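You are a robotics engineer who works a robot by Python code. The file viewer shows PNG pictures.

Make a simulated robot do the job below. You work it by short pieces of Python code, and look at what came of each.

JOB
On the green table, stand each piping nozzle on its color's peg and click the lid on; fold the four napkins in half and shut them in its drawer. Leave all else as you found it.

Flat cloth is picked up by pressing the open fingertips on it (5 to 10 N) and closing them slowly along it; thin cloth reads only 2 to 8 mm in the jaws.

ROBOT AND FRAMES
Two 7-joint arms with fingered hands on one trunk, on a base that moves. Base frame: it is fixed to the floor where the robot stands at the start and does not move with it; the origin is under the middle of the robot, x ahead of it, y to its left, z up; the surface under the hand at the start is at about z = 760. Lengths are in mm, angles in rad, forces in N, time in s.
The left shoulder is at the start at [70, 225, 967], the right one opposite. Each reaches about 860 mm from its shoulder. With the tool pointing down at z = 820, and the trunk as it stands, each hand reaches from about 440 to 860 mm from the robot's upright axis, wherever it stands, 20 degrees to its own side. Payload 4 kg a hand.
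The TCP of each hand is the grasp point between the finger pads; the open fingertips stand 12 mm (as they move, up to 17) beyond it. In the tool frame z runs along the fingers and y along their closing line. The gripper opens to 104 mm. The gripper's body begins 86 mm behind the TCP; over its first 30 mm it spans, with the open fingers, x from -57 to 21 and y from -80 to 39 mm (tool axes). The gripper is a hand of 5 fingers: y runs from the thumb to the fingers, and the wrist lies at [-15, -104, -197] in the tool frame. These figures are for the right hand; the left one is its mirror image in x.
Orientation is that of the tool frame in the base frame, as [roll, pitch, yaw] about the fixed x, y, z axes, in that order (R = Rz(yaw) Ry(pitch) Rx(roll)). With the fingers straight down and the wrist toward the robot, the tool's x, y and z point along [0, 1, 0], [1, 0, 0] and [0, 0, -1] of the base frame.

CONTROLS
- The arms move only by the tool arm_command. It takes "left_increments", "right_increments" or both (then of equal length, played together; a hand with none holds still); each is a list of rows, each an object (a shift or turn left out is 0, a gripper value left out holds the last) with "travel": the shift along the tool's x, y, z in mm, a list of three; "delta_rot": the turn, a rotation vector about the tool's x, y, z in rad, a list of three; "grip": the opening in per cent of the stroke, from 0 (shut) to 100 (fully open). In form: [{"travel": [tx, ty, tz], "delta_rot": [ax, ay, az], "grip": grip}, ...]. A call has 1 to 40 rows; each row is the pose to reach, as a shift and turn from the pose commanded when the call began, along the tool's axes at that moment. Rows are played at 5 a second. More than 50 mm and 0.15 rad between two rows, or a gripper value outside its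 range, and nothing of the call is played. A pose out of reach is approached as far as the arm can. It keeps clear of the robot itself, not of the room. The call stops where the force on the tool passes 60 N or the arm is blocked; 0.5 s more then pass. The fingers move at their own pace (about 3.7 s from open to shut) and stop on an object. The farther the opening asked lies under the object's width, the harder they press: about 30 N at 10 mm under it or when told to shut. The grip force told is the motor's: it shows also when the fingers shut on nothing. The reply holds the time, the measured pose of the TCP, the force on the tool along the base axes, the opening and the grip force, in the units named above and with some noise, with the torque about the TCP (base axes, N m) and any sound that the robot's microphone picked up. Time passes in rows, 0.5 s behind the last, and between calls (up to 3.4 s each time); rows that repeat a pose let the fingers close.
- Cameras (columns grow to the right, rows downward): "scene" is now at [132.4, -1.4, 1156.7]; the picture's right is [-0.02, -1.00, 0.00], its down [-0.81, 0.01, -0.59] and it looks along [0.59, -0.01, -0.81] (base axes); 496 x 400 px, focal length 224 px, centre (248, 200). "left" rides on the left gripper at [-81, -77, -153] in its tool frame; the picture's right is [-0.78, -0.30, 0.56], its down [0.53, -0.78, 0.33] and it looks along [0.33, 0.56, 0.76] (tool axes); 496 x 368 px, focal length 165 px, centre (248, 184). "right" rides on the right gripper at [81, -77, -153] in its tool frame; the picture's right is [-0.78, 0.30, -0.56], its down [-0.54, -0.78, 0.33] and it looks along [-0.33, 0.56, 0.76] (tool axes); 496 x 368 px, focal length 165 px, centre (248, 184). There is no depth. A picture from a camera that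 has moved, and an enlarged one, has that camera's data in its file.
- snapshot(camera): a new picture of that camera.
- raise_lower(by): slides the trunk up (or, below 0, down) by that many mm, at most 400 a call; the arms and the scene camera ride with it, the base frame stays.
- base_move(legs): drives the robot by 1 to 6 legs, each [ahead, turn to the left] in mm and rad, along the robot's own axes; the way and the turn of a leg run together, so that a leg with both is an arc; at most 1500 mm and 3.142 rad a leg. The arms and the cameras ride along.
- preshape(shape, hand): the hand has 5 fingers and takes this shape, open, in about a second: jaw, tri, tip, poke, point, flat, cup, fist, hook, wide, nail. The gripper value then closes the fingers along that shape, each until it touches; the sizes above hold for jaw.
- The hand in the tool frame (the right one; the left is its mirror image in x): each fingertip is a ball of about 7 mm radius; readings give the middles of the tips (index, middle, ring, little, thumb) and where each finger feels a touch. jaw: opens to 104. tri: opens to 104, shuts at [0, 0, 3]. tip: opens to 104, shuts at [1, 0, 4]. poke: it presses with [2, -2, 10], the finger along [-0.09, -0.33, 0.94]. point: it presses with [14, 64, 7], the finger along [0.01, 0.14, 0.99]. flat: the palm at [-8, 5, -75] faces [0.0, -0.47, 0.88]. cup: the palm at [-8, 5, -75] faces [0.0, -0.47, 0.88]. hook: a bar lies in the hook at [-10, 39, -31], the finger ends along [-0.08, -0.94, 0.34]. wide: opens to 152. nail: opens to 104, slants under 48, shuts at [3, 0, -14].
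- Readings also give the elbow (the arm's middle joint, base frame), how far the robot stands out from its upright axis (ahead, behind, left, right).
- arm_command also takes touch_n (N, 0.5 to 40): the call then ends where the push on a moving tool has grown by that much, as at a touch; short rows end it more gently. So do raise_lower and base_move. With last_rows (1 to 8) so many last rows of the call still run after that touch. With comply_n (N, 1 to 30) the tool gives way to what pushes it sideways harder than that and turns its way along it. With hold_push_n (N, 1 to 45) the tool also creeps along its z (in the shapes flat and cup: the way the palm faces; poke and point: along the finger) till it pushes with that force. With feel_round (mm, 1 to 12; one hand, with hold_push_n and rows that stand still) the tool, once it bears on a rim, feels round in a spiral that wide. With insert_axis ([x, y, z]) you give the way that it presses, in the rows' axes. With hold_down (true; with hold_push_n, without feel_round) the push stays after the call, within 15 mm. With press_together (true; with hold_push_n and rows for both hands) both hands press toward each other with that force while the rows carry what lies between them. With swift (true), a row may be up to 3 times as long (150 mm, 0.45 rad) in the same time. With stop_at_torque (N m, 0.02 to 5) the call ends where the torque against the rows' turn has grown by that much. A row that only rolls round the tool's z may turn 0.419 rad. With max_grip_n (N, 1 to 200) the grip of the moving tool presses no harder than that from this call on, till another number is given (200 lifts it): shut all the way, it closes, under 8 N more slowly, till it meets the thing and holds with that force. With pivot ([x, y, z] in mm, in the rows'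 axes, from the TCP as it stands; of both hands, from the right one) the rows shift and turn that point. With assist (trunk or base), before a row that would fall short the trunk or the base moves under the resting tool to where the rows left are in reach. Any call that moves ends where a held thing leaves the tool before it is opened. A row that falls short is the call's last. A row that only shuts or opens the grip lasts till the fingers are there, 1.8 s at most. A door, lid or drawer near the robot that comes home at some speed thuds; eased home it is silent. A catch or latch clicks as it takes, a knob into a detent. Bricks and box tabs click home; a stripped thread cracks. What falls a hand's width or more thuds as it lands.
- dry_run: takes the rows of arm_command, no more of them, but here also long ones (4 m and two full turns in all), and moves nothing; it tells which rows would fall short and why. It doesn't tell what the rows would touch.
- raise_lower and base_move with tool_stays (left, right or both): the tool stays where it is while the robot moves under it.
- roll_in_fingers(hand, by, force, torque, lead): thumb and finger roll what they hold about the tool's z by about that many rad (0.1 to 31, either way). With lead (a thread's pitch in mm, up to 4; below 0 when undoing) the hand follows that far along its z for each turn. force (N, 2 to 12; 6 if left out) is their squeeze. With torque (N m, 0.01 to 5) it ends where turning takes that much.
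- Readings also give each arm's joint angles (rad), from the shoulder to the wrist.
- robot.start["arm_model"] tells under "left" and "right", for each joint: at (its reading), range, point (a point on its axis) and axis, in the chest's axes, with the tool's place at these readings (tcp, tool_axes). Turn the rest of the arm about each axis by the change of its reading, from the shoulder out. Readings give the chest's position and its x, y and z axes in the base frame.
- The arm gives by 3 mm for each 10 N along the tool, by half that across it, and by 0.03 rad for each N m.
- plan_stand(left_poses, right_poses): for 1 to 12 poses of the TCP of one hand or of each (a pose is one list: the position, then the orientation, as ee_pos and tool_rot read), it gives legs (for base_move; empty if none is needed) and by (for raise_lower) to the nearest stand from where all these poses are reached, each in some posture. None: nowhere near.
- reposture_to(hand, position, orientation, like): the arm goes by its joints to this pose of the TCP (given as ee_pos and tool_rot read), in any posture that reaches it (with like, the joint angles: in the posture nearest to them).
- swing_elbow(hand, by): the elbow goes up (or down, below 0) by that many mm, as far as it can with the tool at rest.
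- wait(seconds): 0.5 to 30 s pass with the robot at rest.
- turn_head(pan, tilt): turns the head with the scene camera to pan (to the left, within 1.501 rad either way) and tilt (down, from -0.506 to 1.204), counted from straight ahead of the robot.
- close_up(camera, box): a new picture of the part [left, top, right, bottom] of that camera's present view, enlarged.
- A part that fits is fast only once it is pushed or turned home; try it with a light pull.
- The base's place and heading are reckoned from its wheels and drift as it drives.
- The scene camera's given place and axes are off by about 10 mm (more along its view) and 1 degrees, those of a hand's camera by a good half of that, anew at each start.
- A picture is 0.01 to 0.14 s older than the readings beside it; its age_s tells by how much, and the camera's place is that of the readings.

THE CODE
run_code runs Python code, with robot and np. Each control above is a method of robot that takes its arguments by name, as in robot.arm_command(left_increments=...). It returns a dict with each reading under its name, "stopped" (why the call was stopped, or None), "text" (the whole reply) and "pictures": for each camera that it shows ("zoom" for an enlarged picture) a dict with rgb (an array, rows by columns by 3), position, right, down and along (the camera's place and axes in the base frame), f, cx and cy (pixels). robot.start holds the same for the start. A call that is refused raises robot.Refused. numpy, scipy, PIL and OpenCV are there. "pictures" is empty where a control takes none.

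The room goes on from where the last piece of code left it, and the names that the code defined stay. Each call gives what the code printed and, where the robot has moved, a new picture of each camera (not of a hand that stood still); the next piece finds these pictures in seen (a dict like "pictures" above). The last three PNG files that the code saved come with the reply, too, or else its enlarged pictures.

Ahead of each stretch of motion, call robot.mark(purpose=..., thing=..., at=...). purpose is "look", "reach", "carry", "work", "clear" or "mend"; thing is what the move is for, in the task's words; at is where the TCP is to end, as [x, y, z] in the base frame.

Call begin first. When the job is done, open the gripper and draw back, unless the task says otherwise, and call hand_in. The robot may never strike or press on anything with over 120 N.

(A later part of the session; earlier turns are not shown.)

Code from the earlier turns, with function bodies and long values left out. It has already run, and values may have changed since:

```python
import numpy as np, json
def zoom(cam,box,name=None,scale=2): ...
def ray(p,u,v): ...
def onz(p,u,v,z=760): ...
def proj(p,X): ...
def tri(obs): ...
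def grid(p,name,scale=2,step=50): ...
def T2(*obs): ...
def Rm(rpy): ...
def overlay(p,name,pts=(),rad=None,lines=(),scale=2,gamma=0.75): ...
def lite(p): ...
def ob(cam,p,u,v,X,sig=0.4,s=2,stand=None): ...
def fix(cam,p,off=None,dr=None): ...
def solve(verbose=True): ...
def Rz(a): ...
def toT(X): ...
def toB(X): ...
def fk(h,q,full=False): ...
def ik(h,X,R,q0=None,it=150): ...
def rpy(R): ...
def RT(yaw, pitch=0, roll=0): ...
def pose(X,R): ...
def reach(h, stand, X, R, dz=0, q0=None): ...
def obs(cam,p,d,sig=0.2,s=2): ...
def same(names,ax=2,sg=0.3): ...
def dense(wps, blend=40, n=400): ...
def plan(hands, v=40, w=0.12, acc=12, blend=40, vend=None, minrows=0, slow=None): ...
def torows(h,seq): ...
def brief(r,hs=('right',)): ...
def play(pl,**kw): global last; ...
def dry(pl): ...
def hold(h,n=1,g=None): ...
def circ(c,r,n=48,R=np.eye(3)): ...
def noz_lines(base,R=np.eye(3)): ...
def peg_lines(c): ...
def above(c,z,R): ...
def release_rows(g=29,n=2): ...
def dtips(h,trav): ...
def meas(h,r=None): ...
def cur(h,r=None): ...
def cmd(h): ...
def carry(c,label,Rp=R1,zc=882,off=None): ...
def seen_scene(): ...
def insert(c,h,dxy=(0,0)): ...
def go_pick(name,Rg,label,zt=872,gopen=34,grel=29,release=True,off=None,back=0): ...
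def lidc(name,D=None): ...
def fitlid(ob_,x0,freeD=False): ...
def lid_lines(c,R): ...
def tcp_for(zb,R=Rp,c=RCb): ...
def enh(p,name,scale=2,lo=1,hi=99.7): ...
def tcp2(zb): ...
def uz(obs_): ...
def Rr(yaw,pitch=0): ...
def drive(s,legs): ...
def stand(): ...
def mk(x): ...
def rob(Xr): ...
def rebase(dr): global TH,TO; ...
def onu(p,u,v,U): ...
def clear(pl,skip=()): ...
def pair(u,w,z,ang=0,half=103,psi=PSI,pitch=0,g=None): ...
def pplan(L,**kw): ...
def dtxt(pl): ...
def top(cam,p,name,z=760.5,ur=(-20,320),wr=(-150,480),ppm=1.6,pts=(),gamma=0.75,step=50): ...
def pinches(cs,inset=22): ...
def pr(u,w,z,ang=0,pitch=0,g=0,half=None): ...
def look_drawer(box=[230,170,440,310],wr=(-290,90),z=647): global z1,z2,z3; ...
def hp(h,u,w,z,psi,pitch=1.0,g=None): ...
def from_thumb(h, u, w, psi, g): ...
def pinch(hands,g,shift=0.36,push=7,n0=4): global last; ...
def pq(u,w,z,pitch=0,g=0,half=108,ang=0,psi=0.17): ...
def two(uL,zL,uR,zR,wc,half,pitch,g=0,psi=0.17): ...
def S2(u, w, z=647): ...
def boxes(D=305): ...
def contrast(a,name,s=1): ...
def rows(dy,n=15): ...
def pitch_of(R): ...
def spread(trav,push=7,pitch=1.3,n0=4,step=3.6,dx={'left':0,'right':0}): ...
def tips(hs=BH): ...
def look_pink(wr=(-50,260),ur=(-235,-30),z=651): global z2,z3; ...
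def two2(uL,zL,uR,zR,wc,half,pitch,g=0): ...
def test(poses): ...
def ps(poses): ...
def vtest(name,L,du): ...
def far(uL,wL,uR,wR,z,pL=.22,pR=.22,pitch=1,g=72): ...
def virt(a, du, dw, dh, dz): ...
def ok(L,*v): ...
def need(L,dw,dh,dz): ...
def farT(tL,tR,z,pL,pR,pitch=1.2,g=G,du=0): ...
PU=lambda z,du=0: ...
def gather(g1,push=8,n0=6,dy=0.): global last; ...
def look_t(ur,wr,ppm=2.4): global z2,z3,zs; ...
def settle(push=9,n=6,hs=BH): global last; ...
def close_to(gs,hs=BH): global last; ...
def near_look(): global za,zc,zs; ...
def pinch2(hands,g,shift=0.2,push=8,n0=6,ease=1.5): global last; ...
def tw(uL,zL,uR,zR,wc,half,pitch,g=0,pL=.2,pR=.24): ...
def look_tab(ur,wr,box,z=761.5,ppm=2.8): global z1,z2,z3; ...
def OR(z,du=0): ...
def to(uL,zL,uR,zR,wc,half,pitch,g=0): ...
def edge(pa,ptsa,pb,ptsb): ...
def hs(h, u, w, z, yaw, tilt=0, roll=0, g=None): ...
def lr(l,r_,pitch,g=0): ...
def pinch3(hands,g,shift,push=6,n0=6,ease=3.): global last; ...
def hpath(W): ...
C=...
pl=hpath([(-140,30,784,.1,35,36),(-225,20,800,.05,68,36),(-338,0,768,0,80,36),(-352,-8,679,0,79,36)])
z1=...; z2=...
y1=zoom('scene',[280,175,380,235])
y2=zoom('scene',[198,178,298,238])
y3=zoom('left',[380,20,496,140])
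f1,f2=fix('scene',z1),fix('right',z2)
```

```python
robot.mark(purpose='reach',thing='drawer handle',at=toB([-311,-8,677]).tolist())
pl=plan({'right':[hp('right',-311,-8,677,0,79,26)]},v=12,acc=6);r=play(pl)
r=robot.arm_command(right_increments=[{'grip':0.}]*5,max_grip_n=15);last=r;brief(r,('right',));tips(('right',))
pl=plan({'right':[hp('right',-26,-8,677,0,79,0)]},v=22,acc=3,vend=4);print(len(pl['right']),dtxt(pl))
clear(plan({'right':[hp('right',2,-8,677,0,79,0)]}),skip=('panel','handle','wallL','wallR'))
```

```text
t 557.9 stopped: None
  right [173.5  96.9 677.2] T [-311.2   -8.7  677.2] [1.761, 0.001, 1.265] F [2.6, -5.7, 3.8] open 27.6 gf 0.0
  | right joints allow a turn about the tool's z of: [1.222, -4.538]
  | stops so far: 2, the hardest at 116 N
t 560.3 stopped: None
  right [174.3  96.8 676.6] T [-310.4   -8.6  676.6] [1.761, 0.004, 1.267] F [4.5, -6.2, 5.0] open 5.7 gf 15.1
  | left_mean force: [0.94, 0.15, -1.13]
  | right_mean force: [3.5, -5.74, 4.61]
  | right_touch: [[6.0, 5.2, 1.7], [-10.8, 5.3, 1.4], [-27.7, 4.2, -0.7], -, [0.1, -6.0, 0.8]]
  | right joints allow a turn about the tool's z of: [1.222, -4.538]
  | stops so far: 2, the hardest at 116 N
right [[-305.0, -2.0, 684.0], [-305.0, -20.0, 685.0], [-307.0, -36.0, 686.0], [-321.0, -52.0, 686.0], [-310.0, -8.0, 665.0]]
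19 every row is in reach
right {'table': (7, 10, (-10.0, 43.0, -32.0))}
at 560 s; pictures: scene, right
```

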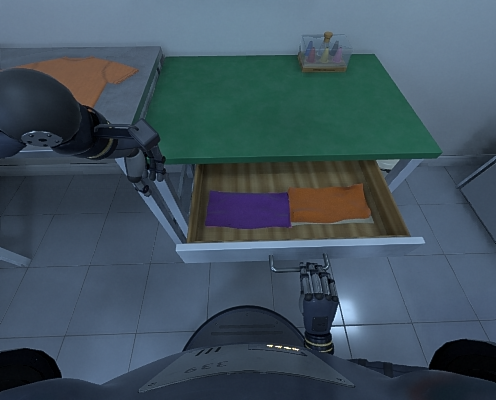

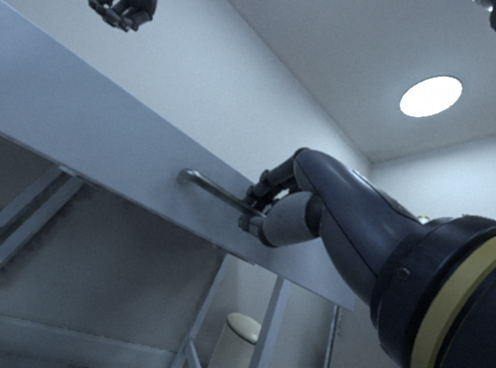

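```python
robot.mark(purpose='work',thing='drawer',at=toB([0,-8,677]).tolist())
pl=plan({'right':[hp('right',-26,-8.5,677,0,79,0)]},v=22,acc=3,vend=4)
r=play(pl,max_grip_n=28,comply_n=14)
z1=zoom('scene',[150,100,440,290]);enh(z1,'a.png')
```

```text
t 564.5 stopped: None
  right [445.9  11.9 674.3] T [-25.8  -8.  674.3] [1.756, 0.003, 1.267] F [0.9, -3.3, -1.9] open 3.0 gf 28.0
  | right_touch: [-, -, -, [-43.9, 3.2, -16.0], [-0.3, -7.4, -18.7]]
  | right joints allow a turn about the tool's z of: [1.396, -1.571]
  | stops so far: 2, the hardest at 116 N
at 565 s; pictures: scene, right, a.png
```

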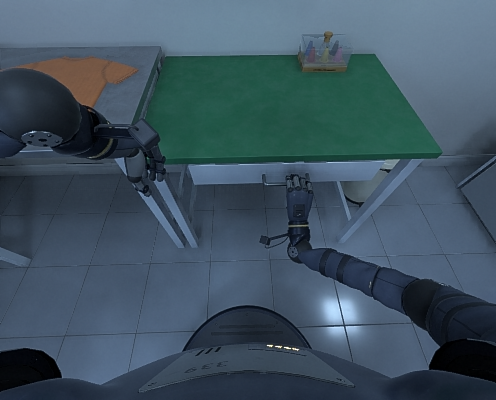

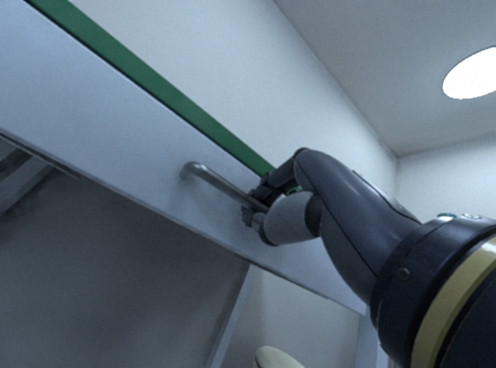

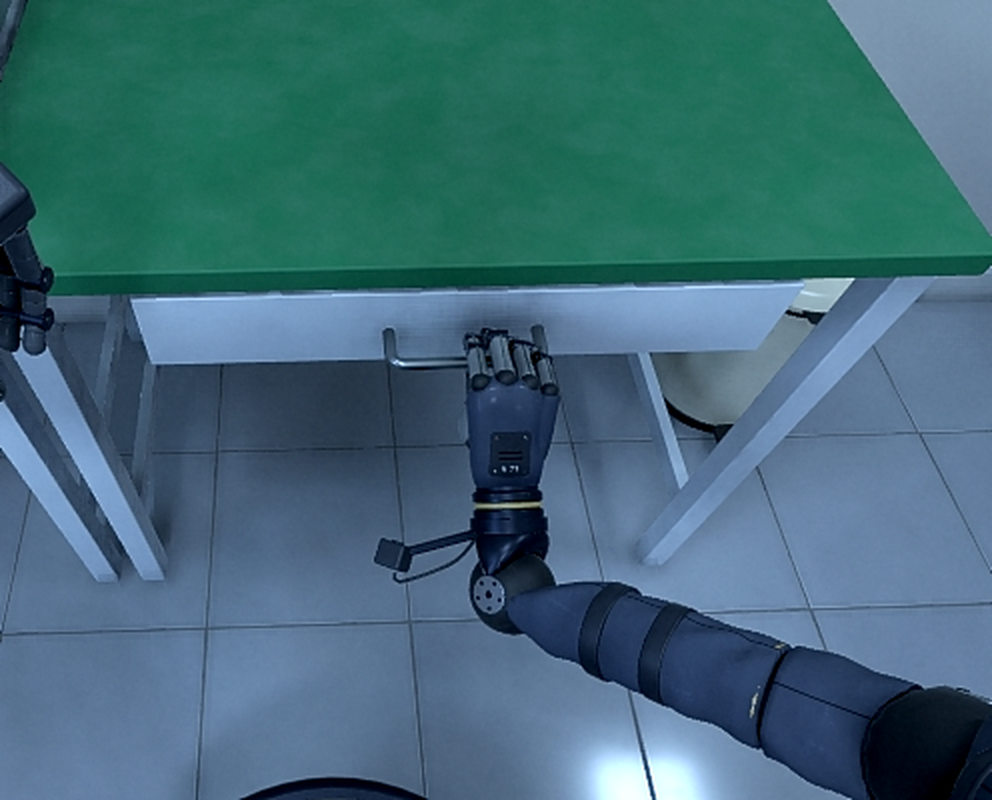

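```python
print(np.round(toT(onz(fix('scene',z1),430/2,364/2,676.5)),1))
robot.mark(purpose='work',thing='drawer',at=toB([17,-8,675]).tolist())
pl=plan({'right':[hp('right',5,-8,674.5,0,79,0),hp('right',26,-8,674.5,0,79,0)]},v=5,acc=3,blend=2,slow={1:2.5})
print(len(pl['right']),dtxt(pl));r=play(pl,touch_n=12);print(r['right_touch'] if 'right_touch' in r else '')
z1=zoom('scene',[150,100,440,290]);enh(z1,'a.png');z2=zoom('right',[0,0,400,368]);enh(z2,'b.png')
```

```text
[-47.1  35.7 676.5]
16 every row is in reach
t 568.2 stopped: None
  right [496.4  -4.3 673.3] T [ 27.2  -8.3 673.3] [1.756, 0.002, 1.267] F [3.1, -4.3, -6.3] open 2.1 gf 27.4
  | right_touch: [-, -, -, -, [-0.6, -6.8, -22.4]]
  | right joints allow a turn about the tool's z of: [1.222, -1.571]
  | heard: thud
  | stops so far: 2, the hardest at 116 N
[None, None, None, None, [-0.6, -6.8, -22.4]]
at 568 s; pictures: scene, right, a.png, b.png
```

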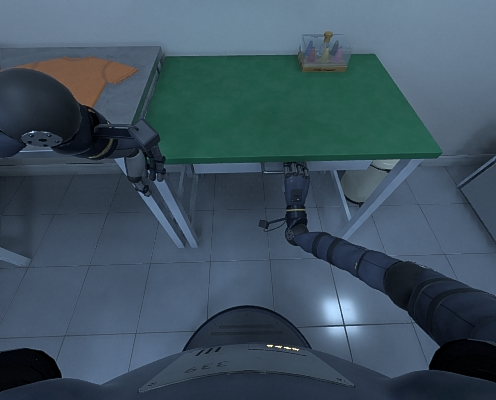

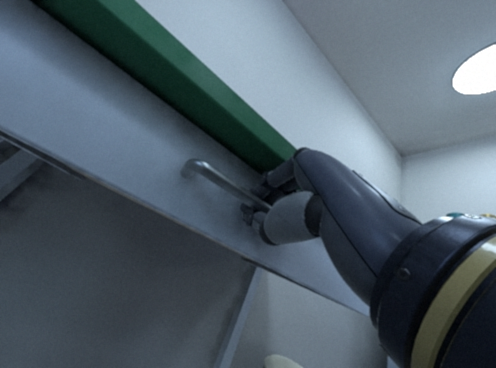

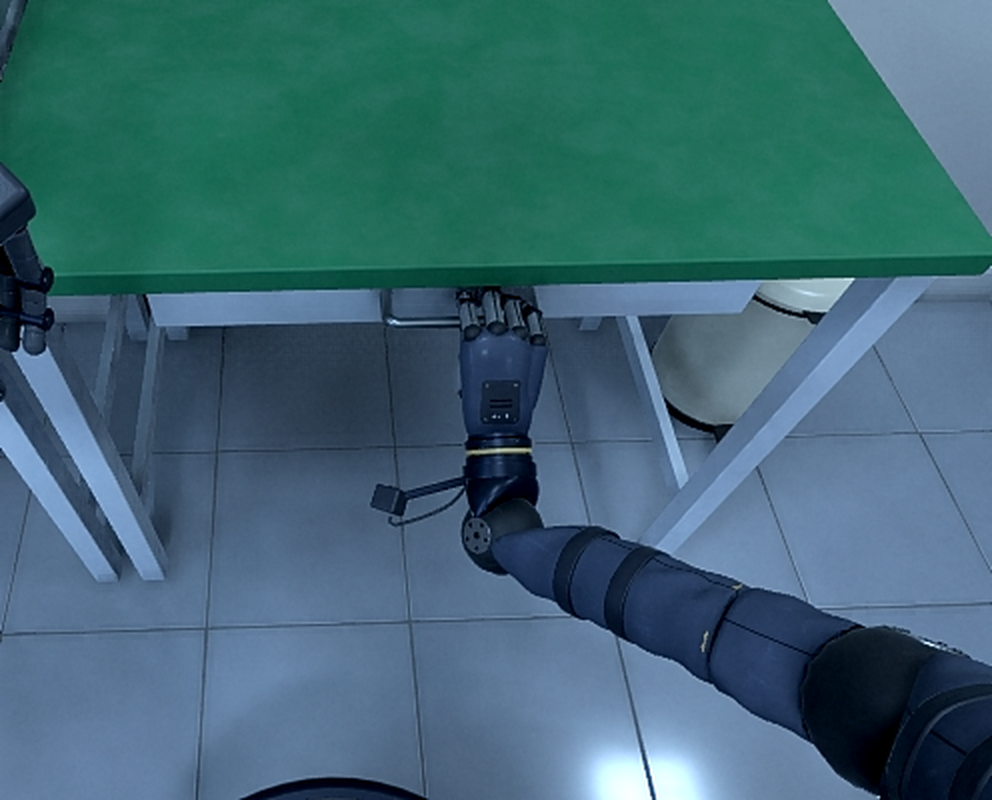

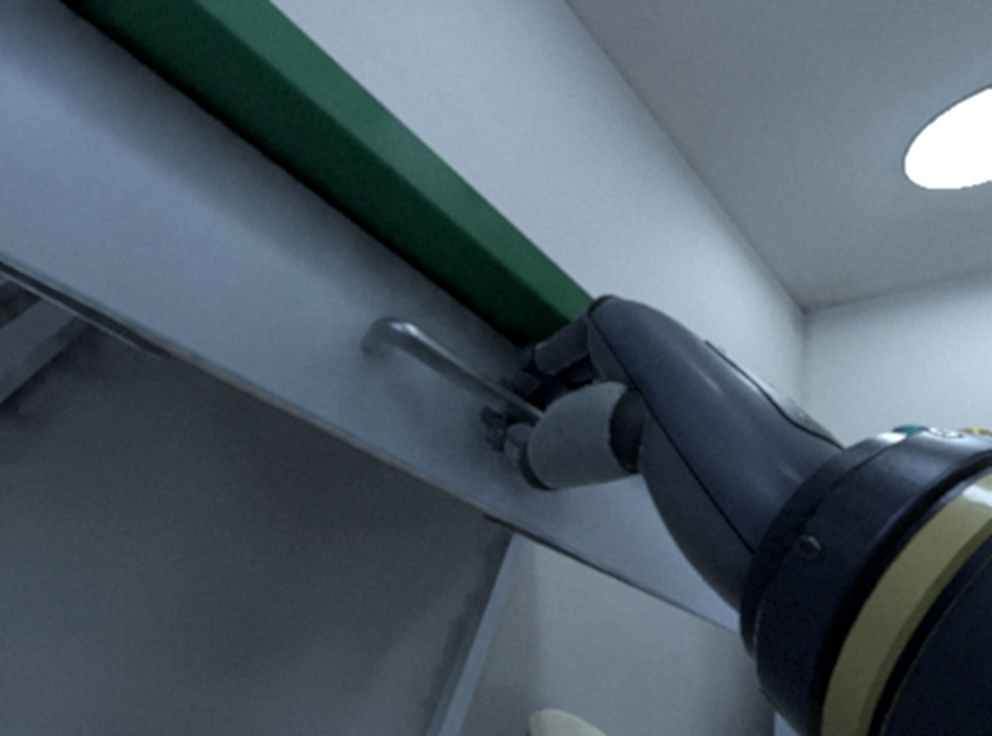

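```python
y1=zoom('scene',[245,150,325,195]);enh(y1,'a.png')
f1,f2=fix('scene',z1),fix('right',z2)
print(np.round(toT(onz(f1,420/2,323/2,676.5)),1))
edge(f2,[(420,346),(460,372),(500,396)],f1,[(392,323),(425,323),(460,322),(520,321)])
print('table edge top',np.round(toT(onz(f1,420/2,265/2,760)),1))
```

```text
[  1.6  40.3 676.5]
(420, 346) [  1.3  54.3 677.4] [0.0, 0.0]
(460, 372) [  0.7  33.  677.4] [0.0, 0.0]
(500, 396) [  0.1   9.9 678.3] [0.0, 0.0]
table edge top [ -3.8  48.6 760. ]
at 568 s; pictures: a.png
```

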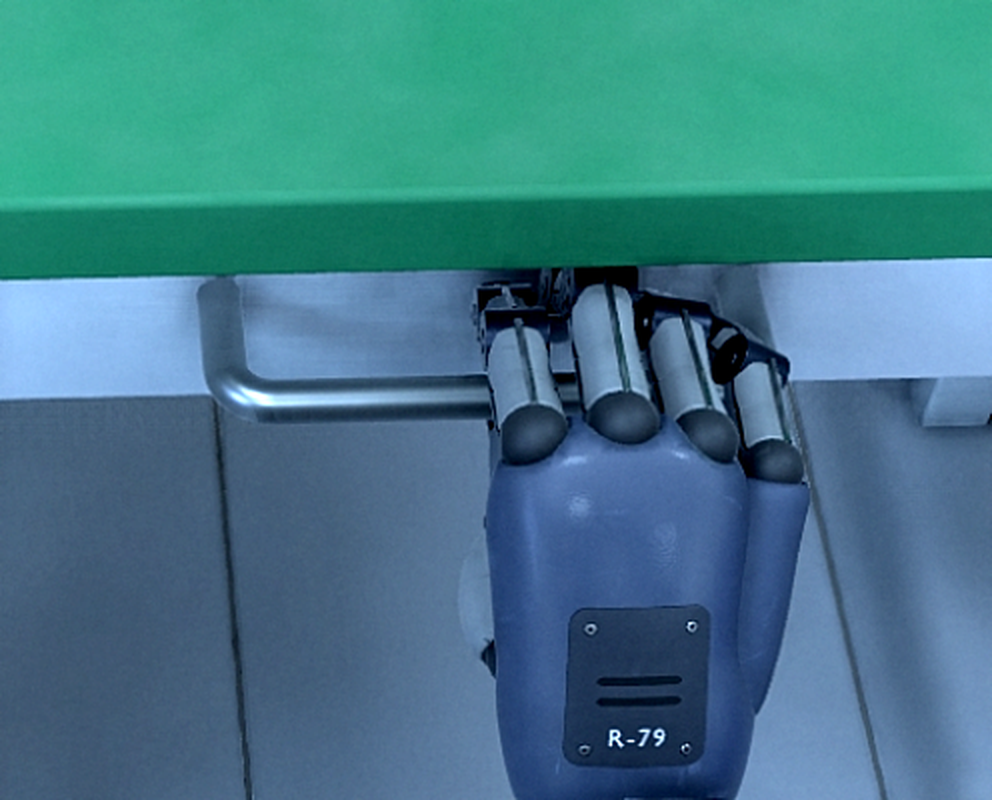

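```python
robot.mark(purpose='clear',thing='drawer handle',at=toB([-140,-60,690]).tolist())
seq=[(26,673.3,22),(24.5,673.5,22),(23,673.8,22),(21.5,674,22),(20,674.3,22),(17,675,28),(13,676,28),(8,676.5,28),(0,677,28),(-12,677,28),(-30,677,30),(-54,678,40),(-82,681,50),(-108,685,50),(-128,688,50),(-138,690,50),(-140,690,50)]
ws=[-8.3]*11+[-12,-24,-40,-53,-59,-60]
pl={'right':[hp('right',u,w,z,0,79,g) for (u,z,g),w in zip(seq,ws)]}
print(dtxt(pl));r=play(pl,max_grip_n=200)
z1=zoom('scene',[150,100,440,290]);enh(z1,'a.png');z2=zoom('right',[0,0,400,368]);enh(z2,'b.png');y1=zoom('scene',[290,22,360,80]);enh(y1,'c.png')
```

```text
every row is in reach
t 572.0 stopped: None
  right [321.5  -3.4 690.1] T [-139.9  -60.   690.1] [1.761, 0.001, 1.267] F [4.8, -5.3, 3.6] open 51.6 gf 0.0
  | right joints allow a turn about the tool's z of: [2.269, -1.745]
  | stops so far: 2, the hardest at 116 N
at 572 s; pictures: scene, right, a.png, b.png, c.png
```

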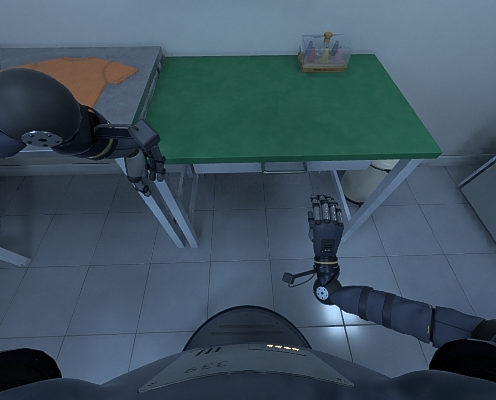

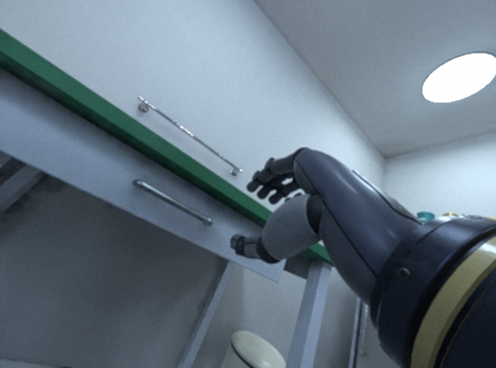

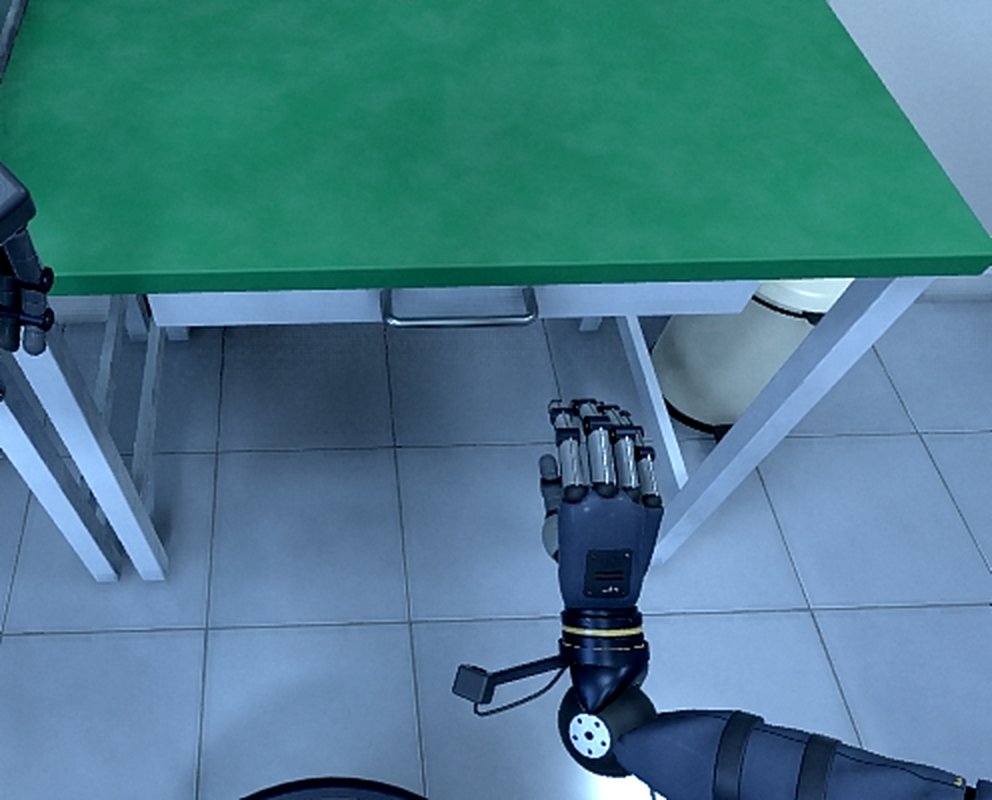

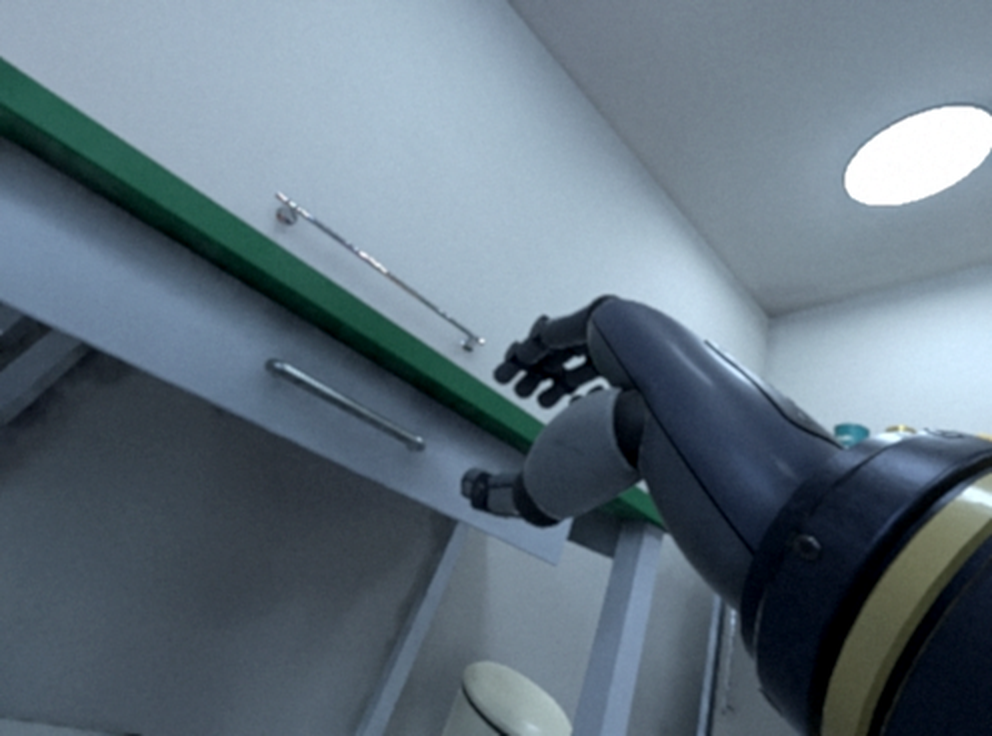

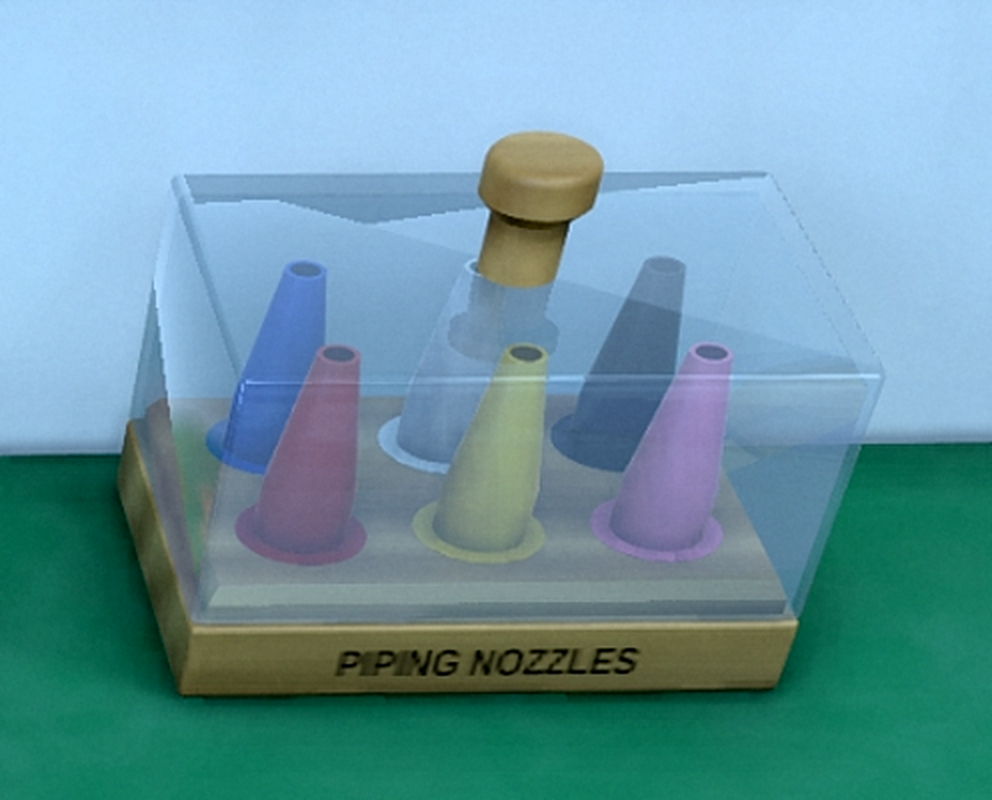

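Request:
hand_in()

```text
Handed in.
```

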